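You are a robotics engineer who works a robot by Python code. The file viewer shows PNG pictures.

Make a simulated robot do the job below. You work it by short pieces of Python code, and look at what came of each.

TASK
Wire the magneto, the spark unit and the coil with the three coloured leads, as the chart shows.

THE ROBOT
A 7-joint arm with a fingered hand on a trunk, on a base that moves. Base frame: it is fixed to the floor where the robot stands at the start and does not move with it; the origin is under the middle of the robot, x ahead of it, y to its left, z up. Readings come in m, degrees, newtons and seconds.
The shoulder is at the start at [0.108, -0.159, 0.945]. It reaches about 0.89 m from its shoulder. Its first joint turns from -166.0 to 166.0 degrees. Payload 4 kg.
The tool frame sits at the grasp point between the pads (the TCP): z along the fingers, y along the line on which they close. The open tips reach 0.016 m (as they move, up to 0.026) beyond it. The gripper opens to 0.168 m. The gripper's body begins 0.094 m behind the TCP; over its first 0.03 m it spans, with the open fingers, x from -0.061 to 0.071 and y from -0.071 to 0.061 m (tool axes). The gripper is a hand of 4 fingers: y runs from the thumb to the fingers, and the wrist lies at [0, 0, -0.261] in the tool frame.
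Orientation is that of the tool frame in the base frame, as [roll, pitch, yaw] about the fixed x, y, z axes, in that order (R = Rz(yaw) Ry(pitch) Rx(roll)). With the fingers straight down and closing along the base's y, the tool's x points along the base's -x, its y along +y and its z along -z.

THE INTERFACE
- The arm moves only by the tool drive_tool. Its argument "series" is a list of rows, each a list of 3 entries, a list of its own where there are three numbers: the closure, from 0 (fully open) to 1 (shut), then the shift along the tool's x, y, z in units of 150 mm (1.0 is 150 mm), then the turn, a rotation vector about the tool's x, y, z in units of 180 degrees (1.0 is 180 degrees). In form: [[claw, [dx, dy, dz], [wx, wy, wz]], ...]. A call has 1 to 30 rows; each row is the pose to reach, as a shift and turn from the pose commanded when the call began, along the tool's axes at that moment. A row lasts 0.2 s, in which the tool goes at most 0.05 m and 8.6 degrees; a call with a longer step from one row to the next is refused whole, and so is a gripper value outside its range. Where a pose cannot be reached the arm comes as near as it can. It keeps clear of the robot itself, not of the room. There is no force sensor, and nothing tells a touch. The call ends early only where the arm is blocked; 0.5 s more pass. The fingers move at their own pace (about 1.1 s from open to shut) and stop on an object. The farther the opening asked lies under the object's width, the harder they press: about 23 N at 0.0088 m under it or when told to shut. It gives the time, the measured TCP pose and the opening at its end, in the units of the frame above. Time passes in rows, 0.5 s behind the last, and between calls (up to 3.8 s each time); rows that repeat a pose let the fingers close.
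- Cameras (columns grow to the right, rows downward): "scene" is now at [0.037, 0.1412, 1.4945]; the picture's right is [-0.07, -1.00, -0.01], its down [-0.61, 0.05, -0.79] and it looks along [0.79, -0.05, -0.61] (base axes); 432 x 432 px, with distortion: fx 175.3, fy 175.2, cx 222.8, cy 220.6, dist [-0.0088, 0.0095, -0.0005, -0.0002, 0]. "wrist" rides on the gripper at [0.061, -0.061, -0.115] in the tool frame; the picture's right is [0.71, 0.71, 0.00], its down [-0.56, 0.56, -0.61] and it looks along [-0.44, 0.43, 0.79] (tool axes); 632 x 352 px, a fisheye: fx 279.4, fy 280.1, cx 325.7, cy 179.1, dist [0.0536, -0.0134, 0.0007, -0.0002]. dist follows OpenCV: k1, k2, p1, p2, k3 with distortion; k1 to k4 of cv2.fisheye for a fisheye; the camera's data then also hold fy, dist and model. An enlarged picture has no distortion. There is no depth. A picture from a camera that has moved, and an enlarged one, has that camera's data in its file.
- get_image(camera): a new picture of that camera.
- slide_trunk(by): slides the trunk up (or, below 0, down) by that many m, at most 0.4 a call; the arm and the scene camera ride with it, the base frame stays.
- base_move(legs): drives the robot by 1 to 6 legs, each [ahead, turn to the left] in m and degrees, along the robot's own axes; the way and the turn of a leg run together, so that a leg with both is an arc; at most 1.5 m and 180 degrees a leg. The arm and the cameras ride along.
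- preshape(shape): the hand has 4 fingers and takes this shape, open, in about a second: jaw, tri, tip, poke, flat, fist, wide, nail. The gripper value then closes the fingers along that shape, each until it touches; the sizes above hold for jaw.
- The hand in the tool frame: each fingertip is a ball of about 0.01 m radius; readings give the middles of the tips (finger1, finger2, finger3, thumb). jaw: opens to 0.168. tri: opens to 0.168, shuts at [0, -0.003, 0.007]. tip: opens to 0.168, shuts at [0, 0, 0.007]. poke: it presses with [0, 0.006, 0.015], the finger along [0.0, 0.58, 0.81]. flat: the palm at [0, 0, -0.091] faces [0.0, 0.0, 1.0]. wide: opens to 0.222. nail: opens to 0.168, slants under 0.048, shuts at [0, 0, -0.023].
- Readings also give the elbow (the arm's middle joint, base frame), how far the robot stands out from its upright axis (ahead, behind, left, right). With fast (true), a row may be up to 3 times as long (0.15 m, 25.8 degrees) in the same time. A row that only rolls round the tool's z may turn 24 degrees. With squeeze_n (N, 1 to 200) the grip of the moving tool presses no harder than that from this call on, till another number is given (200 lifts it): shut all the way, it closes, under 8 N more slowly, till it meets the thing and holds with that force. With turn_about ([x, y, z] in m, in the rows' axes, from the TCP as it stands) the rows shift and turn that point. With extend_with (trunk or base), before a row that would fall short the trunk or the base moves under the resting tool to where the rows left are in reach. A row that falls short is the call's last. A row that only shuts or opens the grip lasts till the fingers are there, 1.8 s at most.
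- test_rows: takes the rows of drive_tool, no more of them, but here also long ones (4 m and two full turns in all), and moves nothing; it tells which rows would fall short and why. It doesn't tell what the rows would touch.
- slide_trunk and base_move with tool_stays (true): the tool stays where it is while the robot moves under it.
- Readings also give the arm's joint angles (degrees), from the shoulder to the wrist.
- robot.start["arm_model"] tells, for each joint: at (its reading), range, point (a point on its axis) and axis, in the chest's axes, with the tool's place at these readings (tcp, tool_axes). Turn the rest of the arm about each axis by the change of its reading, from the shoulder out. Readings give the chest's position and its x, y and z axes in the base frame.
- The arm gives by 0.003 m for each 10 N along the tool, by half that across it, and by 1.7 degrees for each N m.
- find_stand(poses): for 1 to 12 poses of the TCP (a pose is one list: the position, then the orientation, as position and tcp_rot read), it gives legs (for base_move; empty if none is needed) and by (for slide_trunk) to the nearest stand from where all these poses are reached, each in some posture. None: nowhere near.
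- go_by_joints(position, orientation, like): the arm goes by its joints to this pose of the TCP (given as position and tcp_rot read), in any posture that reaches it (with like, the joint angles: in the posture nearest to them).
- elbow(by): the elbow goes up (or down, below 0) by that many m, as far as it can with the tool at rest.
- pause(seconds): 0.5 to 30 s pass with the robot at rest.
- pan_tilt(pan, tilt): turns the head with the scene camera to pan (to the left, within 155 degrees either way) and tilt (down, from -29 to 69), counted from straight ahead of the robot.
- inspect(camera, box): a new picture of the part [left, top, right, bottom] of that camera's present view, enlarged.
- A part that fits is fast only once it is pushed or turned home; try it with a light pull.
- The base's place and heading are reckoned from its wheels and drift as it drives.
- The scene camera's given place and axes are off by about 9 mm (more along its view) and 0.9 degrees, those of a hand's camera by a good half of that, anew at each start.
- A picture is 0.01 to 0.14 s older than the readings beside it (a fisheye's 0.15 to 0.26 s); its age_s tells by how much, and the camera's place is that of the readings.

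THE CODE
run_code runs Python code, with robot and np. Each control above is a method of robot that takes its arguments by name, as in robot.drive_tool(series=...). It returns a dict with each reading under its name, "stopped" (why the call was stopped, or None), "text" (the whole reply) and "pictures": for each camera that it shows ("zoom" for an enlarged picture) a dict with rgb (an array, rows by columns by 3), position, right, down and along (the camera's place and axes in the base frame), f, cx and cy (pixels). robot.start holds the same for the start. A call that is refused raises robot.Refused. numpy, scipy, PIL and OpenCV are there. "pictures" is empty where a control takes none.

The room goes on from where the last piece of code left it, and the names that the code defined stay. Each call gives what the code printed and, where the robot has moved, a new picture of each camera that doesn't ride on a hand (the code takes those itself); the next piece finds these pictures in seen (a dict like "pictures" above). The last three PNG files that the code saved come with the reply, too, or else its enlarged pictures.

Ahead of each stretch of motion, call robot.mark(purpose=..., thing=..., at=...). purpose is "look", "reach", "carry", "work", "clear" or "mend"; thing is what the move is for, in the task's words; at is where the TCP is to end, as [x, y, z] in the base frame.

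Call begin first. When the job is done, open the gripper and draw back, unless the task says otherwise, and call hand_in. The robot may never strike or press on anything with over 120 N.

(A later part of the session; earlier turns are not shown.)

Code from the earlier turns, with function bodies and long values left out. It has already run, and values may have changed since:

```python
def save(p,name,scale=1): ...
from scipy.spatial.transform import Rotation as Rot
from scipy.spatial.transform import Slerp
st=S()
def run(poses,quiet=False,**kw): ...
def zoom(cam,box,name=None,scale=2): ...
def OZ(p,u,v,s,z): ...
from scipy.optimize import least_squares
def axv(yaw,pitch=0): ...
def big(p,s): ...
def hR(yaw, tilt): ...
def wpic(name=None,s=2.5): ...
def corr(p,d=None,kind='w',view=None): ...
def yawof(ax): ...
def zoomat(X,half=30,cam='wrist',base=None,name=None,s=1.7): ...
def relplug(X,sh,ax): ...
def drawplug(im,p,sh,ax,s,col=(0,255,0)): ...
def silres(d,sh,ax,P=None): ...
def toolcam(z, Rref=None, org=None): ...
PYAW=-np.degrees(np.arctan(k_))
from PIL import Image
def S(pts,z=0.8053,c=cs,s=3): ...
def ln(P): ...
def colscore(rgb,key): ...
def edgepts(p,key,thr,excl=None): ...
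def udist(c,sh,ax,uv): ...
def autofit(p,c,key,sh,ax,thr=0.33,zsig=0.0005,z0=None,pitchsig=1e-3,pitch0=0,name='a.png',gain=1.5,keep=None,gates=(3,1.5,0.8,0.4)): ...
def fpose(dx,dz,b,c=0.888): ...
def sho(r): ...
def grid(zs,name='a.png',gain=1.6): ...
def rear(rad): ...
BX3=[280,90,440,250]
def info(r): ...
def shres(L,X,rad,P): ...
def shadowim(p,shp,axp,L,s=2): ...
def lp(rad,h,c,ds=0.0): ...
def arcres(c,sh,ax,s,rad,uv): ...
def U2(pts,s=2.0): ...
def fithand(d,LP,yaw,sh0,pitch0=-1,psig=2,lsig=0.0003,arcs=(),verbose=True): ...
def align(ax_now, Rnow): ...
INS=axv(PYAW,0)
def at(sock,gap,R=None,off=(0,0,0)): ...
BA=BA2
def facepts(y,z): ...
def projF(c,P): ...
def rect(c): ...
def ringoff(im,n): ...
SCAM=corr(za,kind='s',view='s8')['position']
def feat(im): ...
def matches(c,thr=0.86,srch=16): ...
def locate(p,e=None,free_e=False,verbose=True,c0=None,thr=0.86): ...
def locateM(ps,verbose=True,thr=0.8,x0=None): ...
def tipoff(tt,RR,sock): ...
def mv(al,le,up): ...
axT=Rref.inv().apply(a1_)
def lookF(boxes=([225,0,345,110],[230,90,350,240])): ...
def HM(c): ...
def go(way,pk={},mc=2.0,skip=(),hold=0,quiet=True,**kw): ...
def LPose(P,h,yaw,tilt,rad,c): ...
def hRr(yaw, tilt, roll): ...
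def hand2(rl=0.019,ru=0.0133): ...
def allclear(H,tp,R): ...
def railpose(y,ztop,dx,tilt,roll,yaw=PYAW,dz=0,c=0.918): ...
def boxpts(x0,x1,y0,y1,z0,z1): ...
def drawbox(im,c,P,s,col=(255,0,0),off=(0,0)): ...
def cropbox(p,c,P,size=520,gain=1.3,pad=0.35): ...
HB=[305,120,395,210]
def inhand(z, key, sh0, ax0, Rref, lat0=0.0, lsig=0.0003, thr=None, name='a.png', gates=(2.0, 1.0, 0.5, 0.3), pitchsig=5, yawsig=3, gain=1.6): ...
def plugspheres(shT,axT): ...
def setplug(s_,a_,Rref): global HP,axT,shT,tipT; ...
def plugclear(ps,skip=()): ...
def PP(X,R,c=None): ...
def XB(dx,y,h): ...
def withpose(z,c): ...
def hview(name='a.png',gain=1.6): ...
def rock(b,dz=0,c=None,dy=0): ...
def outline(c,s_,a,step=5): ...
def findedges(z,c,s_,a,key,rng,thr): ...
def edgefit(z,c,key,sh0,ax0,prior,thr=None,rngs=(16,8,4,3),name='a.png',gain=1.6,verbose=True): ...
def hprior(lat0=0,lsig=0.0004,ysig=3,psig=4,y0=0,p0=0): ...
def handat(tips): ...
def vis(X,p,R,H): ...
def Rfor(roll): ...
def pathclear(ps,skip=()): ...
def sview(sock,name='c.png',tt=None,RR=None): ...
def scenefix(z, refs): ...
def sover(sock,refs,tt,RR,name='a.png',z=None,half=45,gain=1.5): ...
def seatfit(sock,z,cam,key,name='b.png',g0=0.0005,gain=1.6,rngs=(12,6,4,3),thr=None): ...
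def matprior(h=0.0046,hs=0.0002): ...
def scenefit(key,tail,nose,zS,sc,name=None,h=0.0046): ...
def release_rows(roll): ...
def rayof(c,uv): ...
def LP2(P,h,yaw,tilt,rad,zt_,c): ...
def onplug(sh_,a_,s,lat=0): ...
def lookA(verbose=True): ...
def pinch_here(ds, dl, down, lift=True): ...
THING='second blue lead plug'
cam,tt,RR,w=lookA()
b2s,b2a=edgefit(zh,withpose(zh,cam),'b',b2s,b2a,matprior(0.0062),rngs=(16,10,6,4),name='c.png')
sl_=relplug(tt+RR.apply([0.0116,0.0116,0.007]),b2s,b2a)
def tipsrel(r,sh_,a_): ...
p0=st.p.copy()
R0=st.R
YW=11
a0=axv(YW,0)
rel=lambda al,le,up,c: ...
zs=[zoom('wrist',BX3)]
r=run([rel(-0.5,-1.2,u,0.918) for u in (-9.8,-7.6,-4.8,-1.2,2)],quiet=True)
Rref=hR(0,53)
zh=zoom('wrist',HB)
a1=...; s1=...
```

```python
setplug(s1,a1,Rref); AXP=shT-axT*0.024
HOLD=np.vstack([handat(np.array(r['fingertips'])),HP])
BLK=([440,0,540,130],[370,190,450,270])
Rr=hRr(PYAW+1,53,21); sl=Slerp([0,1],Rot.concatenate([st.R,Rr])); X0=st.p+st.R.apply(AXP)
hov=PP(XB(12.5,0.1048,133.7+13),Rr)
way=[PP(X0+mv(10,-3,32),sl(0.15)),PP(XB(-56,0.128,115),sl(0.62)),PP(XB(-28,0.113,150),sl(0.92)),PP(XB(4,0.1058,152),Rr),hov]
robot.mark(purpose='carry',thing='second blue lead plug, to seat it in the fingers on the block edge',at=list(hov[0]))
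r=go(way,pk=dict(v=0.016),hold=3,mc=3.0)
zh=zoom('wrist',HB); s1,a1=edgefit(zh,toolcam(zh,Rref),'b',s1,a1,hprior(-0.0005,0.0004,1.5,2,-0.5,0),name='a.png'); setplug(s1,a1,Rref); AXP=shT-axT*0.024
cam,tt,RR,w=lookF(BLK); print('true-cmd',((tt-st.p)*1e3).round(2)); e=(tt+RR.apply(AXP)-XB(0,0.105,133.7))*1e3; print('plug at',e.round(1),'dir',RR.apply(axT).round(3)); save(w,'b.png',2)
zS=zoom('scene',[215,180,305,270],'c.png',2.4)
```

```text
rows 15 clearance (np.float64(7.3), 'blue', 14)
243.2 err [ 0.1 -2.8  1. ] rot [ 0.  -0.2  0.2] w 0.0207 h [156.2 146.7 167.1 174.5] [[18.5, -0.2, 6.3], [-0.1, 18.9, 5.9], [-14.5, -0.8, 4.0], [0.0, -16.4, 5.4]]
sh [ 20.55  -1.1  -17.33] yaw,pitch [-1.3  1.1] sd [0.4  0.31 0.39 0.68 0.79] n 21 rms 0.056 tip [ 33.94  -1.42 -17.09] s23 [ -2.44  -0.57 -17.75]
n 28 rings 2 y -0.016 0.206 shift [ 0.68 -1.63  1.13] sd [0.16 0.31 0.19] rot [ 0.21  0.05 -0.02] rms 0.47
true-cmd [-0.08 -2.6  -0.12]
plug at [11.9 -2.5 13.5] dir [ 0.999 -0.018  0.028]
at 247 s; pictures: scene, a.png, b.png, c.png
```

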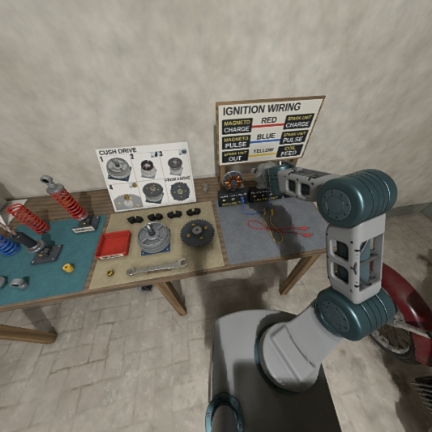

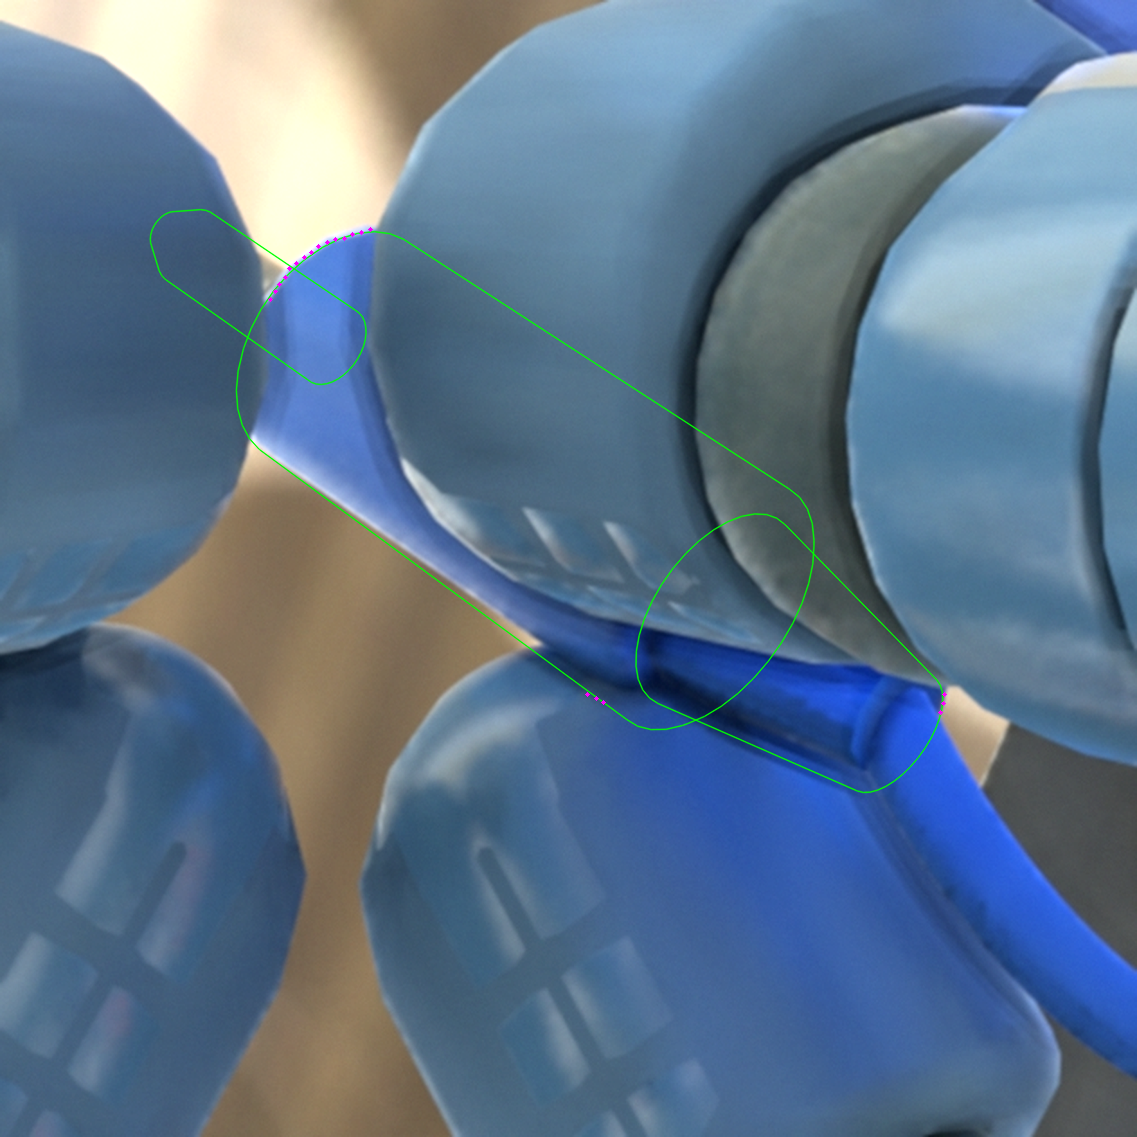

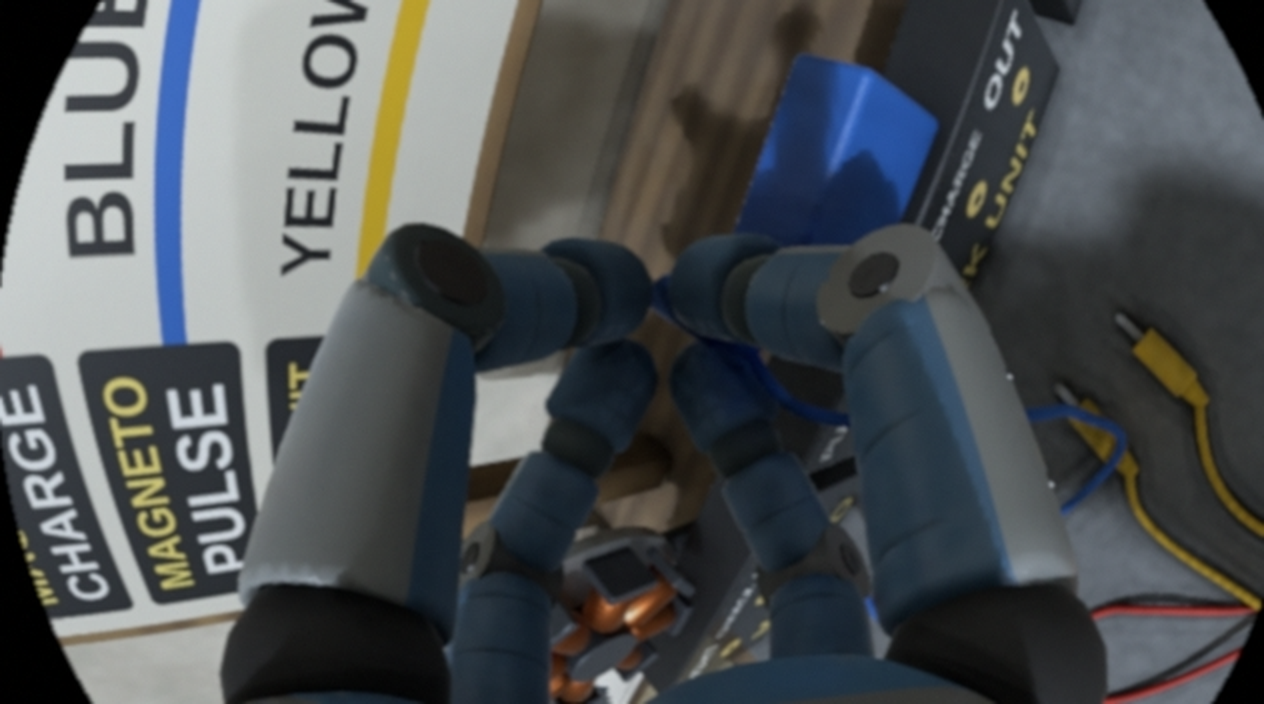

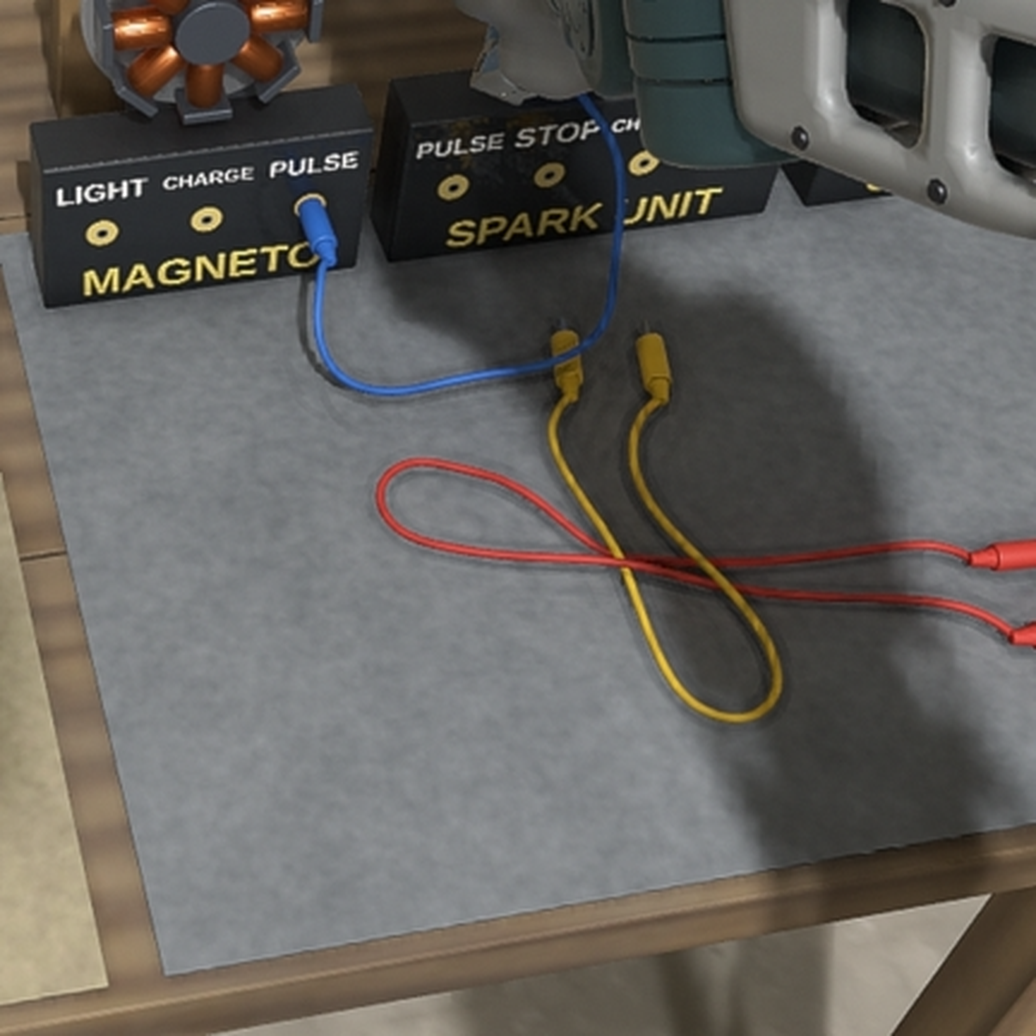

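```python
def seat(e,roll,yaw,tilt0=53,tilt1=45,over=2.8):
    # e: plug's axis now, relative to the edge (mm; y counted outward over the edge)
    global Rref
    sg=np.sign(roll); p0=st.p.copy(); R0=st.R; dy=sg*(-0.2-e[1]); D=e[2]+over
    rows=[(p0+mv(0,a,b),R0,st.c) for a,b in ((dy*0.5,-1.8),(dy*0.95,-(D-10.5)),(dy,-(D-7.5)),(dy-sg*0.6,-(D-5)),(dy-sg*1.4,-(D-2.5)),(dy-sg*2.1,-(D-0.6)))]
    piv=hR(0,tilt0).inv().apply(np.array([-3.2,0,-15.8])*1e-3); Xp=p0+mv(0,dy-sg*2.4,-D)+R0.apply(piv)
    for b in np.linspace(tilt0,tilt1,4)[1:]:
        R=hRr(yaw,b,roll); rows.append((Xp-R.apply(piv),R,st.c))
    robot.mark(purpose='work',thing=THING+', seating it in the fingers on the block edge',at=list(rows[-1][0]))
    r=run(rows+[rows[-1]],quiet=True); info(r); Rref=hR(0,tilt1); return r
r=seat([11.9,-2.4,13.0],21,PYAW+1)
zh=zoom('wrist',HB); s2,a2=edgefit(zh,toolcam(zh,Rref),'b',np.array([17.3,-1.2,-14.0])*1e-3,axv(-1,0),hprior(-0.0006,0.0005,1,1,-1,0),name='a.png',rngs=(30,16,8,4,3))
print('lower pair',Rref.apply(np.mean(r['fingertips'][:2],axis=0))*1e3)
cam,tt,RR,w=lookF(BLK); print('true-cmd',((tt-st.p)*1e3).round(2)); O=XB(0,0.105,133.7)
print('plug',((tt+RR.apply(Rref.inv().apply(s2-a2*0.023))-O)*1e3).round(1),[((tt+RR.apply(t)-O)*1e3).round(1) for t in r['fingertips'][:2]])
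```

```text
249.0 err [-1.   1.   6.8] rot [-0.  -0.6 -0.3] w 0.0209 h [146.2 139.4 155.3 162.6] [[18.5, -0.2, 6.3], [0.3, 15.6, 5.3], [-14.5, -0.8, 4.0], [0.0, -16.4, 5.4]]
sh [ 19.78  -0.86 -16.56] yaw,pitch [-0.8  0.2] sd [0.64 0.49 0.61 0.7  0.86] n 17 rms 0.027 tip [ 33.18  -1.03 -16.52] s23 [ -3.22  -0.55 -16.62]
lower pair [ -4.4488  -1.2021 -12.6512]
n 27 rings 2 y -0.016 0.153 shift [ 0.4  -0.46  1.08] sd [0.15 0.35 0.23] rot [ 0.27  0.04 -0.07] rms 0.47
true-cmd [-0.03 -0.68  6.91]
plug [14.4 -0.6  5.2] [array([ 12.8, -11.3,  12.5]), array([13.5, 11.8,  5.8])]
at 251 s; pictures: scene, a.png
```

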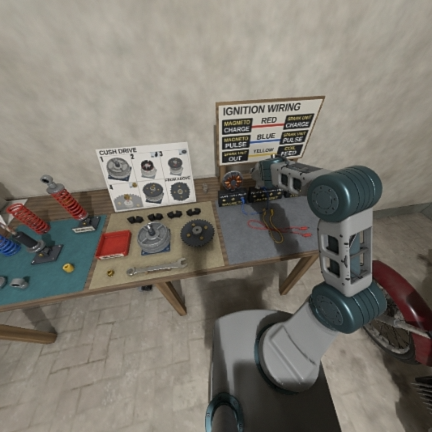

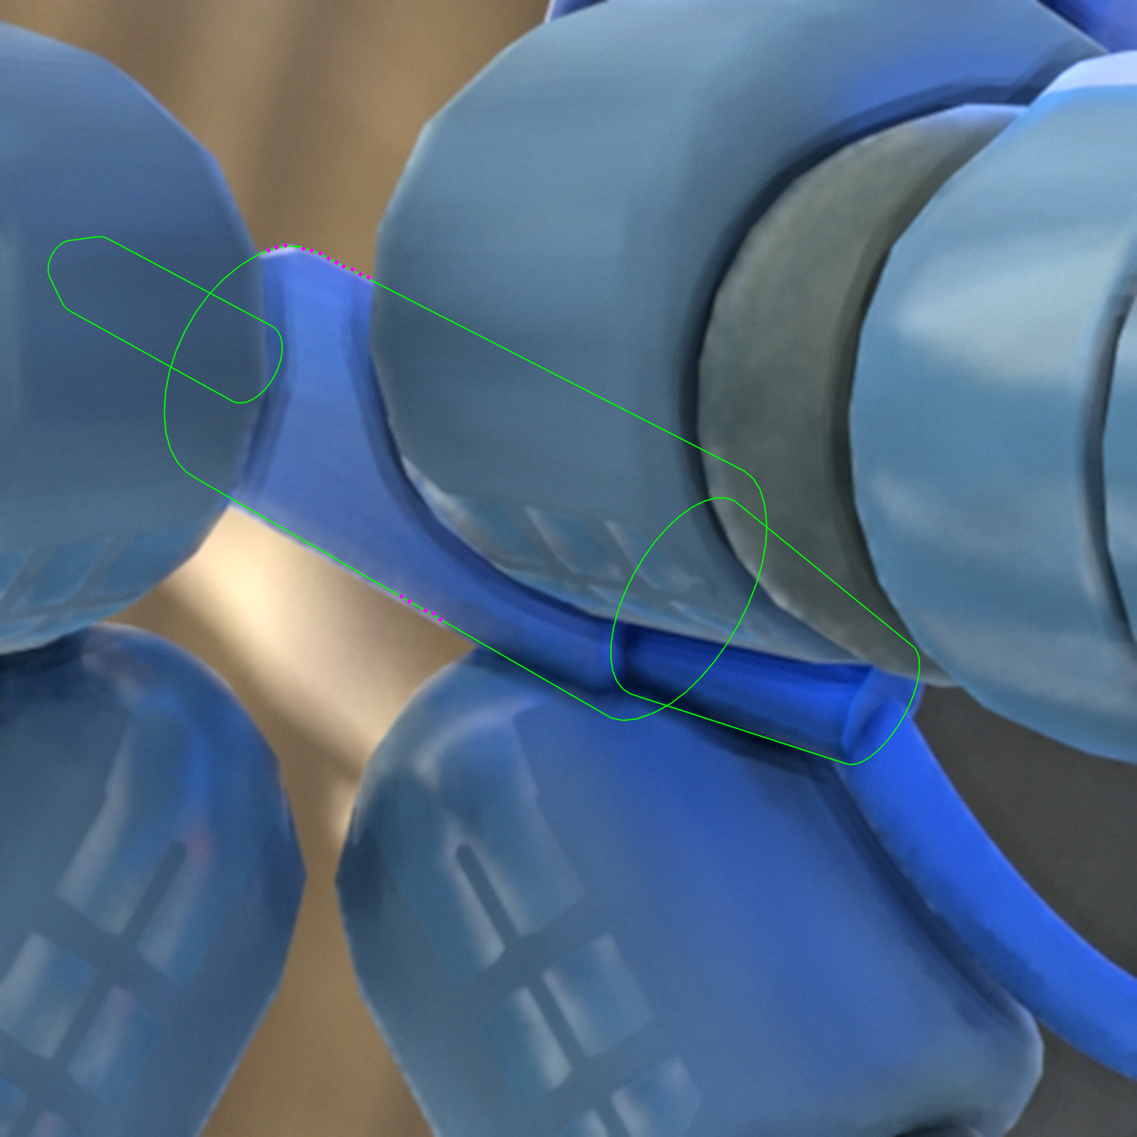

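```python
PIV=hR(0,53).inv().apply(np.array([-3.2,0,-15.8])*1e-3); Xp=st.p+st.R.apply(PIV)
def rock(b,dz=0,dy=0,roll=21,yaw=PYAW+1): R=hRr(yaw,b,roll); return (Xp+mv(0,dy,dz)-R.apply(PIV),R,st.c)
r=run([(st.p,st.R,0.90),rock(44.5),rock(43,0,-0.4),rock(42,0,-0.6),rock(42,0,-0.6)],quiet=True,squeeze_n=1.3); info(r); Rref=hR(0,42)
def seatcheck(key,s0,edge=0.105):
    global s2,a2,cam,tt,RR
    zh=zoom('wrist',HB); s2,a2=edgefit(zh,toolcam(zh,Rref),key,s0,axv(-1,0),hprior(-0.0006,0.0005,1,1,-1,0),name='a.png',rngs=(30,16,8,4,3))
    print('lower pair',Rref.apply(np.mean(r['fingertips'][:2],axis=0))*1e3)
    cam,tt,RR,w=lookF(BLK); print('true-cmd',((tt-st.p)*1e3).round(2)); O=XB(0,edge,133.7)
    print('plug',((tt+RR.apply(Rref.inv().apply(s2-a2*0.023))-O)*1e3).round(1),[((tt+RR.apply(t)-O)*1e3).round(1) for t in r['fingertips'][:2]])
seatcheck('b',np.array([18.0,-1.0,-14.5])*1e-3)
```

```text
258.6 err [-1.4  1.7  7. ] rot [ 0.3 -0.6  0. ] w 0.0212 h [146.3 139.2 153.  163.9] [[18.5, -0.2, 6.3], [0.3, 15.6, 5.8], [-17.9, 0.8, 6.0], [0.2, -19.4, 5.4]]
sh [ 19.48  -1.13 -16.73] yaw,pitch [-1.1 -0.2] sd [0.53 0.44 0.57 0.58 0.82] n 37 rms 0.04 tip [ 32.88  -1.4  -16.77] s23 [ -3.52  -0.67 -16.66]
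lower pair [ -4.9375  -1.2021 -12.5868]
n 27 rings 2 y -0.016 0.153 shift [-0.35 -0.49  0.33] sd [0.15 0.35 0.24] rot [ 0.24  0.12 -0.14] rms 0.48
true-cmd [-0.5  -0.07  7.06]
plug [14.5 -0.8  5. ] [array([ 12.4, -11.3,  12.6]), array([13.5, 11.7,  5.5])]
at 260 s; pictures: scene, a.png
```

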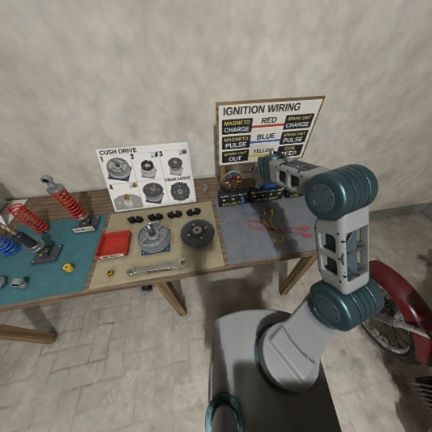

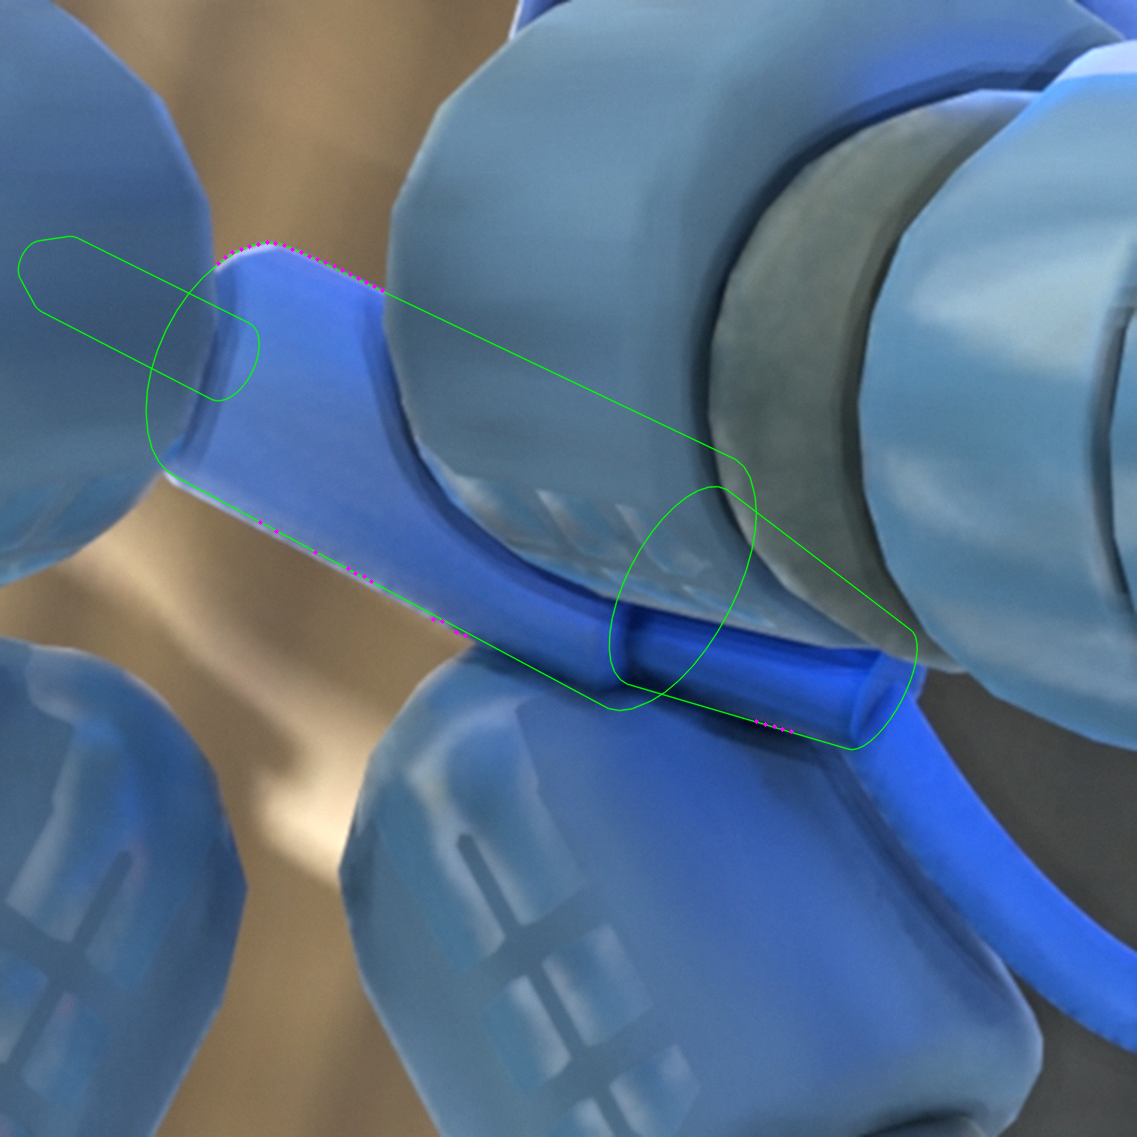

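```python
p0=st.p.copy()
r=run([(p0+mv(0,a,b),st.R,st.c) for a,b in ((-0.8,0.6),(-1.8,1.4),(-2.6,2.0),(-2.6,2.0))],quiet=True); info(r)
seatcheck('b',s2)
```

```text
263.0 err [0.9 1.7 5.8] rot [ 0.2 -0.5  0.1] w 0.0213 h [146.5 140.  153.7 164.7] [[19.5, 0.0, 6.6], [0.3, 15.6, 5.8], [-17.9, 0.8, 6.0], [0.2, -19.4, 5.4]]
sh [ 18.52  -1.64 -16.52] yaw,pitch [-2.  -0.4] sd [0.28 0.39 0.49 0.63 0.73] n 39 rms 0.051 tip [ 31.91  -2.12 -16.61] s23 [ -4.47  -0.83 -16.37]
lower pair [ -5.1524  -1.4849 -12.9822]
n 26 rings 2 y -0.016 0.153 shift [-0.44 -1.74 -0.16] sd [0.14 0.35 0.23] rot [ 0.29  0.03 -0.08] rms 0.52
true-cmd [-0.5   1.48  5.26]
plug [13.4 -1.8  5.6] [array([ 12. , -13.2,  12.2]), array([13.5, 10.7,  5.7])]
at 264 s; pictures: scene, a.png
```

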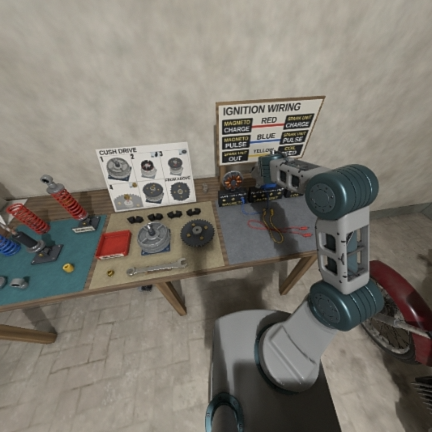

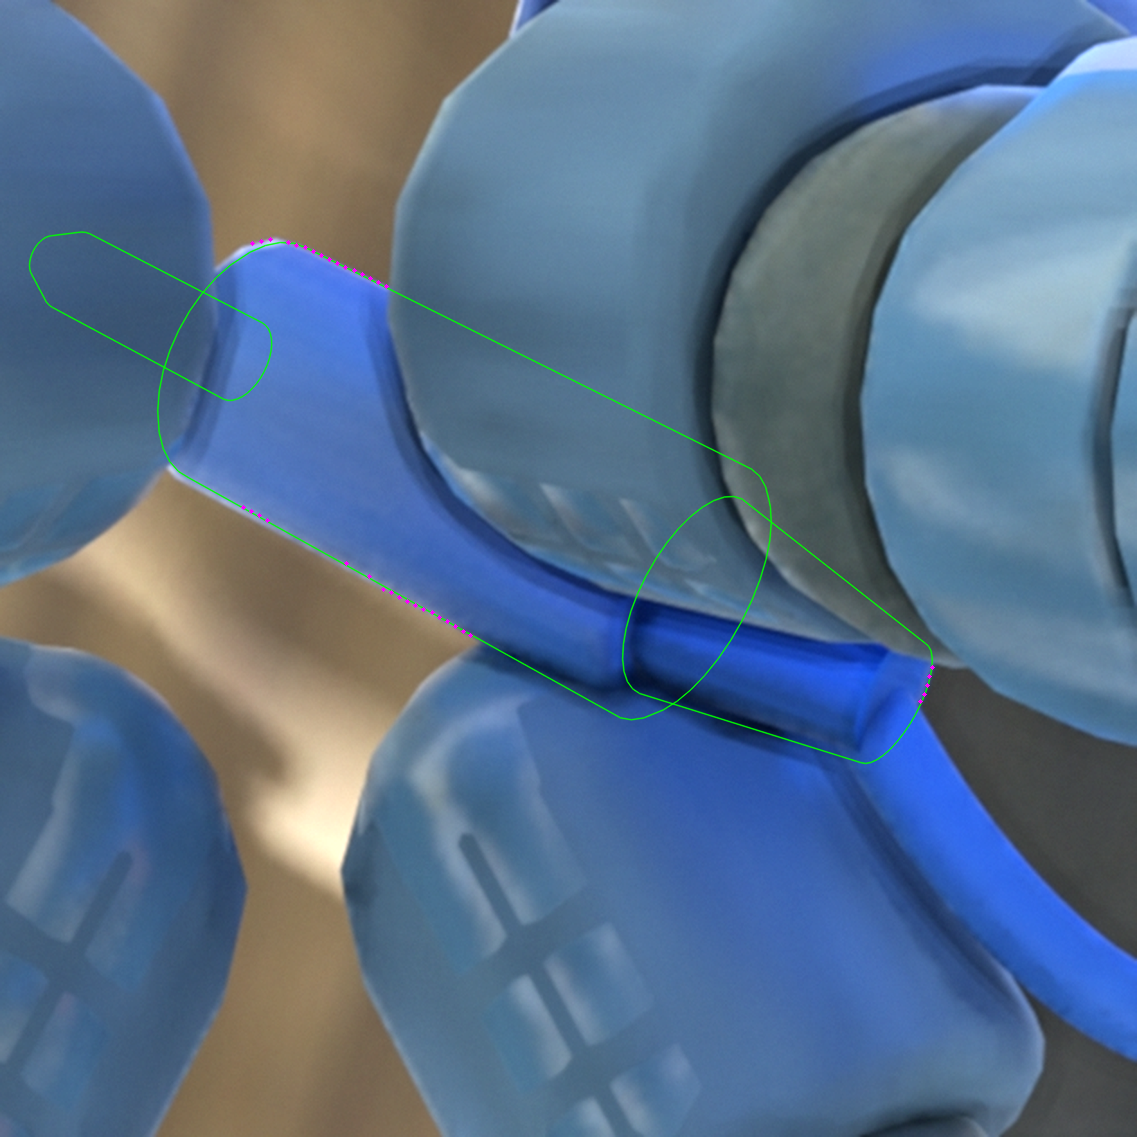

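```python
r=run([(st.p+mv(0,0.8,0.3),st.R,0.92)]*2,quiet=True,squeeze_n=11); info(r)
robot.mark(purpose='carry',thing=THING,at=list(st.p+[0,0,0.013]))
r=run([(st.p+mv(*d),st.R,st.c) for d in ((0,0.4,2.5),(0,0.8,6),(-2,1.2,10),(-6,2,12.5),(-6,2,12.5))],quiet=True); info(r)
zh=zoom('wrist',HB); s3,a3=edgefit(zh,toolcam(zh,Rref),'b',np.array([19.0,-1.0,-15.8])*1e-3,axv(-1,0),hprior(-0.0007,0.0005,1,1,-1,0),name='a.png',rngs=(16,8,4,3)); print('lower pair',Rref.apply(np.mean(r['fingertips'][:2],axis=0))*1e3)
```

```text
267.2 err [0.6 0.5 5. ] rot [ 0.3 -0.5 -0.1] w 0.0187 h [146.9 141.2 154.1 160.8] [[18.1, -0.5, 6.2], [-0.8, 14.5, 4.8], [-8.0, -0.2, 2.9], [0.4, -12.2, 2.9]]
268.6 err [-0.  -1.4  1.1] rot [ 0.3 -0.1 -0.2] w 0.0199 h [155.5 148.2 162.7 169.4] [[18.1, -0.5, 6.2], [-0.1, 16.0, 5.4], [-8.0, -0.2, 2.9], [0.4, -12.2, 2.9]]
sh [ 18.74  -1.1  -16.85] yaw,pitch [-1. -0.] sd [0.82 0.64 2.6  1.   1.  ] n 4 rms 0.0 tip [ 32.13  -1.34 -16.85] s23 [ -4.26  -0.7  -16.85]
lower pair [ -4.9209  -0.8839 -12.2354]
at 269 s; pictures: scene, a.png
```

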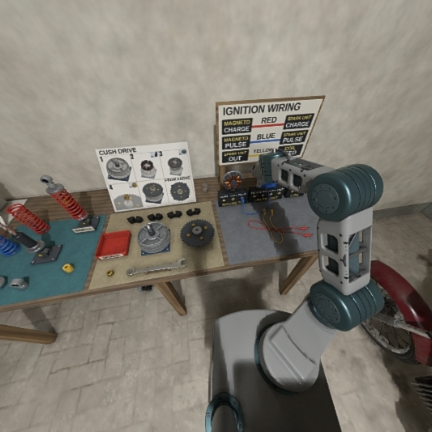

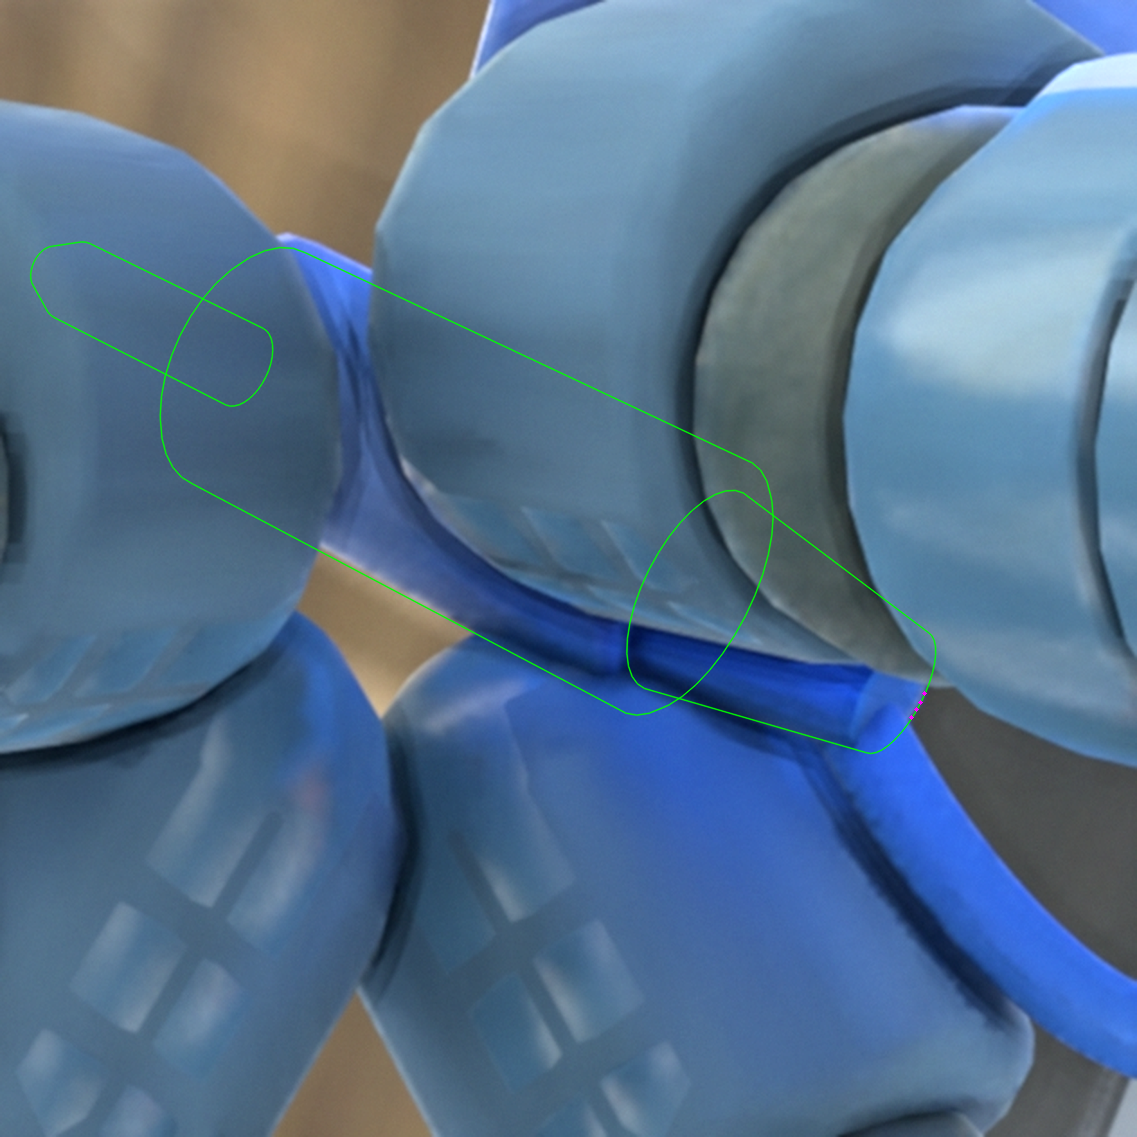

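```python
def manfit(z,s0,a0,body,relf,prior,name='a.png',gain=1.6,sc=1.8):
    c=toolcam(z,Rref); d=(c,[U2(body,sc),U2(relf,sc),U2([],sc)])
    def f(x): s_,a=x[:3]*1e-3,axv(*x[3:]); return np.r_[silres(d,s_,a),prior(s_,a)]
    x0=np.r_[s0*1e3,yawof(a0),np.degrees(np.arcsin(a0[2]))]; so=least_squares(lambda d_:f(x0+d_-1),np.ones(5),diff_step=1e-2); x=x0+so.x-1; s_,a=x[:3]*1e-3,axv(*x[3:])
    print('sh',x[:3].round(2),'yaw,pitch',x[3:].round(1),'rms',round(float(np.std(so.fun)),2),'tip',((s_+a*0.0134)*1e3).round(2))
    im=np.clip(big(z,1.8).astype(float)*gain,0,255).astype(np.uint8); drawplug(im,c,s_,a,1.8); Image.fromarray(im).save(name); return s_,a
s3,a3=manfit(zh,s3,a3,[(284,234),(295,235),(330,252),(370,271),(325,548),(400,590),(465,628)],[(924,688),(917,705),(720,708),(790,730)],hprior(-0.0009,0.0005,1,1,-1.5,0),name='b.png')
setplug(s3,a3,Rref); AXP=shT-axT*0.024; HOLD=np.vstack([handat(np.array(r['fingertips'])),HP])
SK='sP'; ROLL=-42; Rins=Rfor(ROLL); pre=at(SK,0.004)+[0.0005,0.0010,-0.0015]
way=[PP(XB(-28,0.108,146),Rfor(12)),PP(XB(-54,0.119,112),Rfor(-10)),PP(XB(-56,0.131,64),Rfor(-34)),(pre-INS*0.006+[0,0,0.001],Rins,st.c),(pre,Rins,st.c)]
robot.mark(purpose='carry',thing='second blue lead plug to spark unit PULSE',at=list(pre))
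r=go(way,pk=dict(v=0.016),hold=3,mc=2.0)
cam,tt,RR,w=lookA(); o=tipoff(tt,RR,SK); c2,s_=sover(SK,['mC'],tt,RR,'c.png'); zh=hview('a.png',1.6)
```

```text
sh [ 18.37  -2.35 -16.04] yaw,pitch [-2.1  0. ] rms 0.68 tip [ 31.76  -2.83 -16.04]
rows 13 clearance (np.float64(3.4), 'sp', 12)
271.8 err [ 1.4 -2.5  0.2] rot [-0.   0.1 -0.5] w 0.0141 h [39.3 55.  66.5 50.4] [[16.1, -0.5, 6.7], [0.2, 16.0, 5.5], [-15.9, -0.4, 5.8], [0.6, -16.7, 6.8]]
n 21 rings 1 y 0.003 0.113 shift [-1.26 -0.12 -0.  ] sd [0.24 0.23 0.27] rot [0.24 0.06 0.07] rms 0.47
true-cmd [-0.58 -1.61  1.46] [ 0.17  0.17 -0.33]
tip along,left,up [-4.06 -0.76 -0.11] yaw,pitch err -0.3 -0.2
code158:10: RuntimeWarning: invalid value encountered in scalar divide
  m=cv2.GaussianBlur(m,(0,0),0.7); offs.append([(m*xx).sum()/m.sum()-u,(m*yy).sum()/m.sum()-v])
ring offs px [[nan, nan]] f 2745
Traceback (most recent call last):
  File "code183", line 13, in <module>
    cam,tt,RR,w=lookA(); o=tipoff(tt,RR,SK); c2,s_=sover(SK,['mC'],tt,RR,'c.png'); zh=hview('a.png',1.6)
                                                   ~~~~~^^^^^^^^^^^^^^^^^^^^^^^^^
  File "code158", line 13, in sover
    z=z or zoomat(BA['L'][sock],12,'scene'); c=scenefix(z,refs); u,v=projN(c,BA['L'][sock][None])[0]; s=8; x0,y0=int(u-half),int(v-half+10)
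                                                                                                                 ~~~^^^^^^^^
ValueError: cannot convert float NaN to integer
at 272 s; pictures: scene, b.png
```

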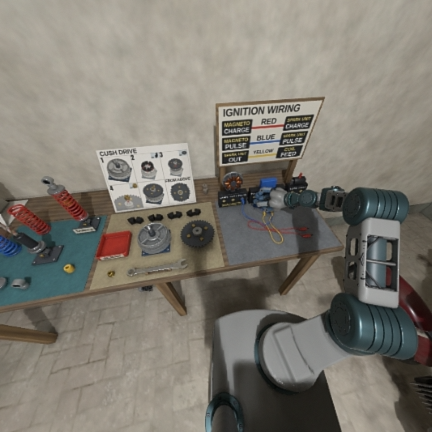

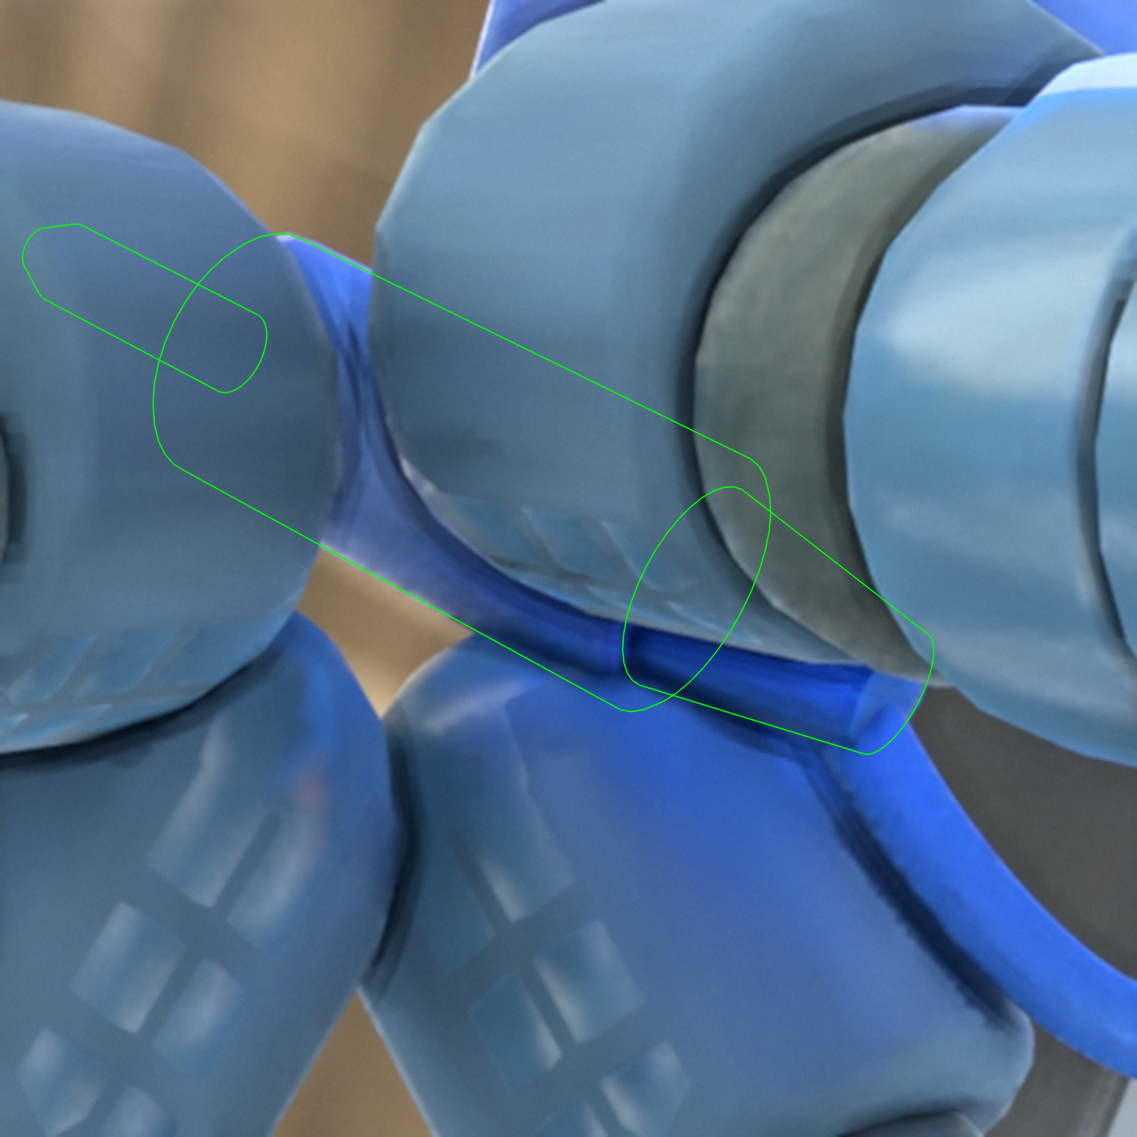

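```python
w=wpic('a.png',2); zS=zoom('scene',[215,180,305,270],'b.png',2.8)
```

```text
at 272 s; pictures: a.png, b.png
```

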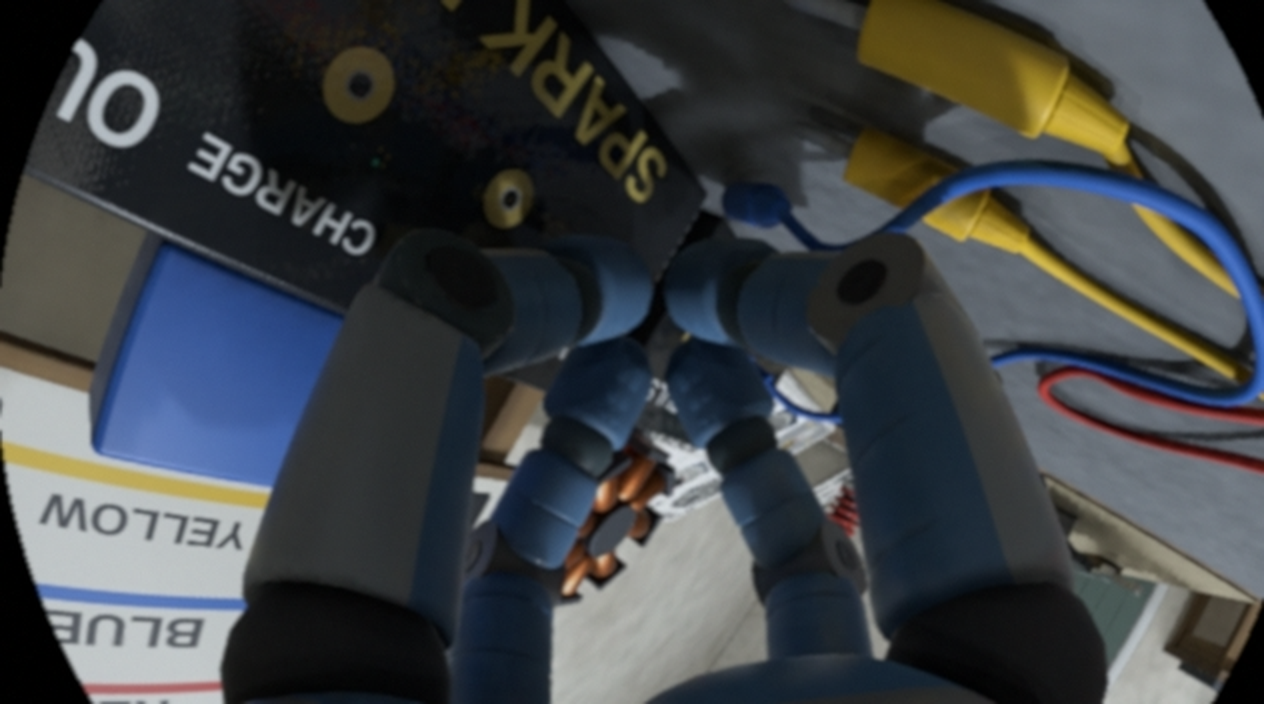

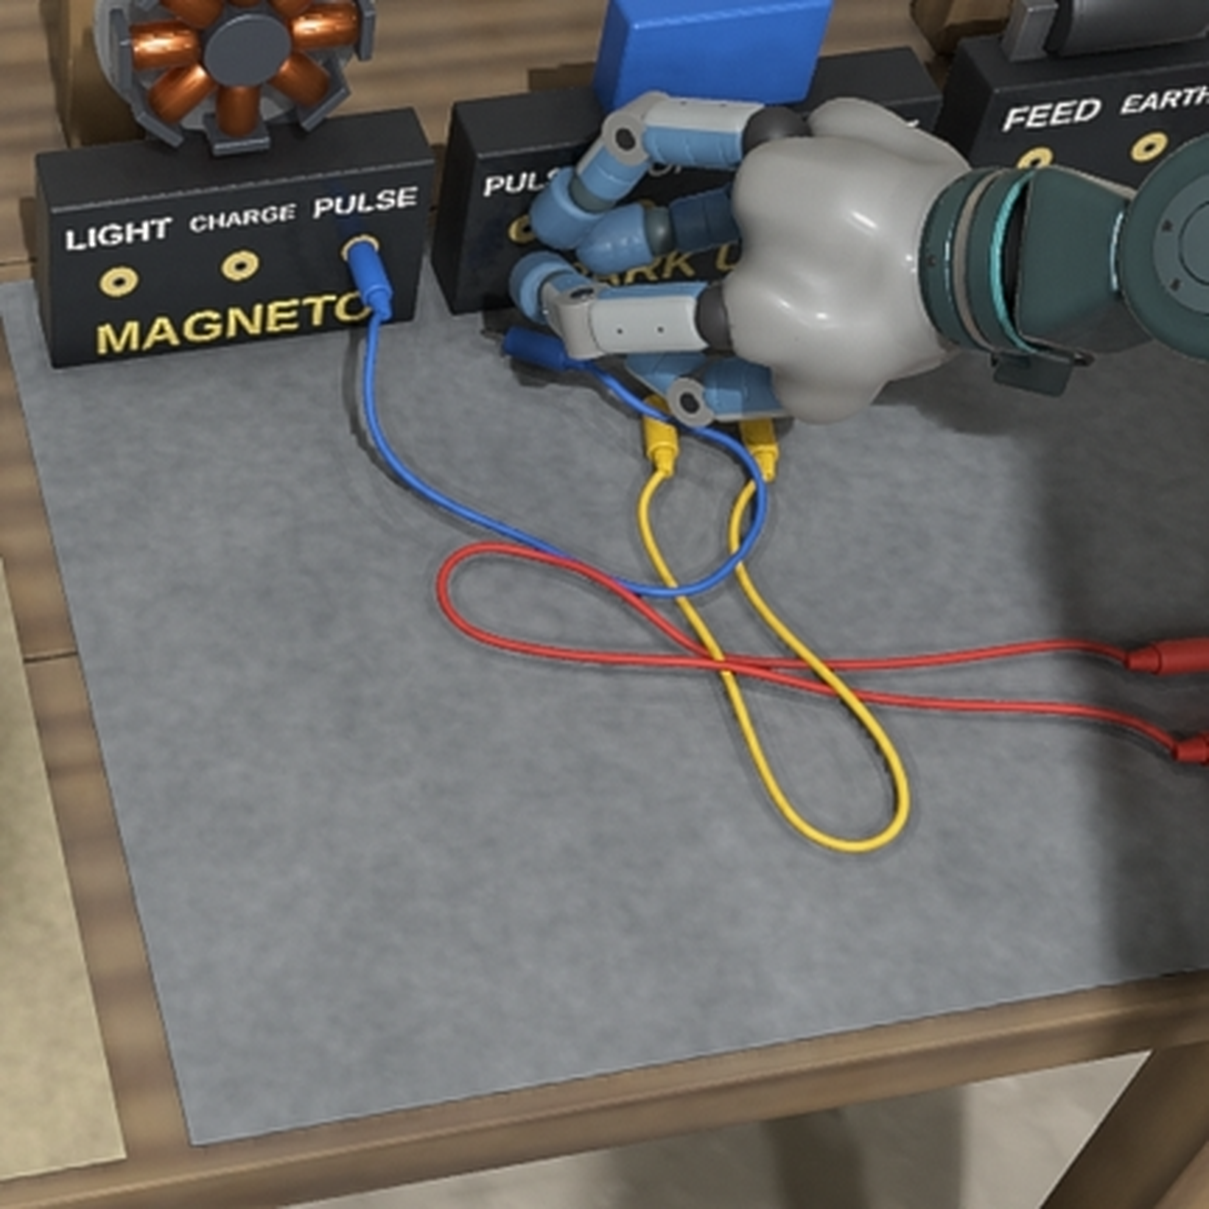

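```python
print(zS['position'],SCAM)
cS=corr(zS,kind='s',view='s8')
zb_=zoomat(OZ(cS,545,350,2.8,BA['zt']+0.006),12,'scene'); save(zb_,'b.png',2.5); cb=corr(zb_,kind='s',view='s8')
A=OZ(cS,572,360,2.8,BA['zt']+0.006); B=OZ(cS,505,340,2.8,BA['zt']+0.006); a=(B-A)/np.linalg.norm(B-A); print(A,B,yawof(a))
cam,tt,RR,w=lookA(); zw=zoomat(B-a*0.015,40,'wrist',w)
b2s,b2a=edgefit(zb_,cb,'b',B-a*0.001,a,matprior(0.006),name='a.png',rngs=(12,8,4,3),gain=1.8,thr=0.36)
im=np.clip(big(zw,1.6)*1.5,0,255).astype(np.uint8); drawplug(im,withpose(zw,cam),b2s,b2a,1.6); Image.fromarray(im).save('c.png')
y1s,y1a,_=scenefit('y',(664,468),(657,398),zS,2.8,None,0.006)
y2s,y2a,_=scenefit('y',(768,474),(756,404),zS,2.8,None,0.006)
```

```text
[0.4093 0.4391 1.4735] [0.4142 0.4359 1.4744]
[1.0216 0.1244 0.8092] [1.0378 0.147  0.8092] 54.39602028661561
n 21 rings 1 y 0.003 0.113 shift [-1.26 -0.12 -0.  ] sd [0.24 0.23 0.27] rot [0.24 0.06 0.07] rms 0.47
true-cmd [-0.58 -1.61  1.46] [ 0.17  0.17 -0.33]
sh [1037.89  145.91  809.2 ] yaw,pitch [55.  0.] sd [0.23 0.16 0.2  0.53 0.3 ] n 35 rms 0.168 tip [1045.58  156.88  809.21] s23 [1024.69  127.07  809.18]
sh [991.38  99.67 809.19] yaw,pitch [-15.2  -0.1] sd [0.22 0.17 0.2  0.34 0.28] n 26 rms 0.101 tip [1004.32   96.16  809.17] s23 [969.18 105.69 809.22]
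sh [986.84  63.49 809.2 ] yaw,pitch [-10.6  -0. ] sd [0.37 0.24 0.2  0.49 0.3 ] n 15 rms 0.174 tip [1000.01   61.04  809.2 ] s23 [964.22  67.71 809.2 ]
at 272 s; pictures: b.png, a.png, c.png
```

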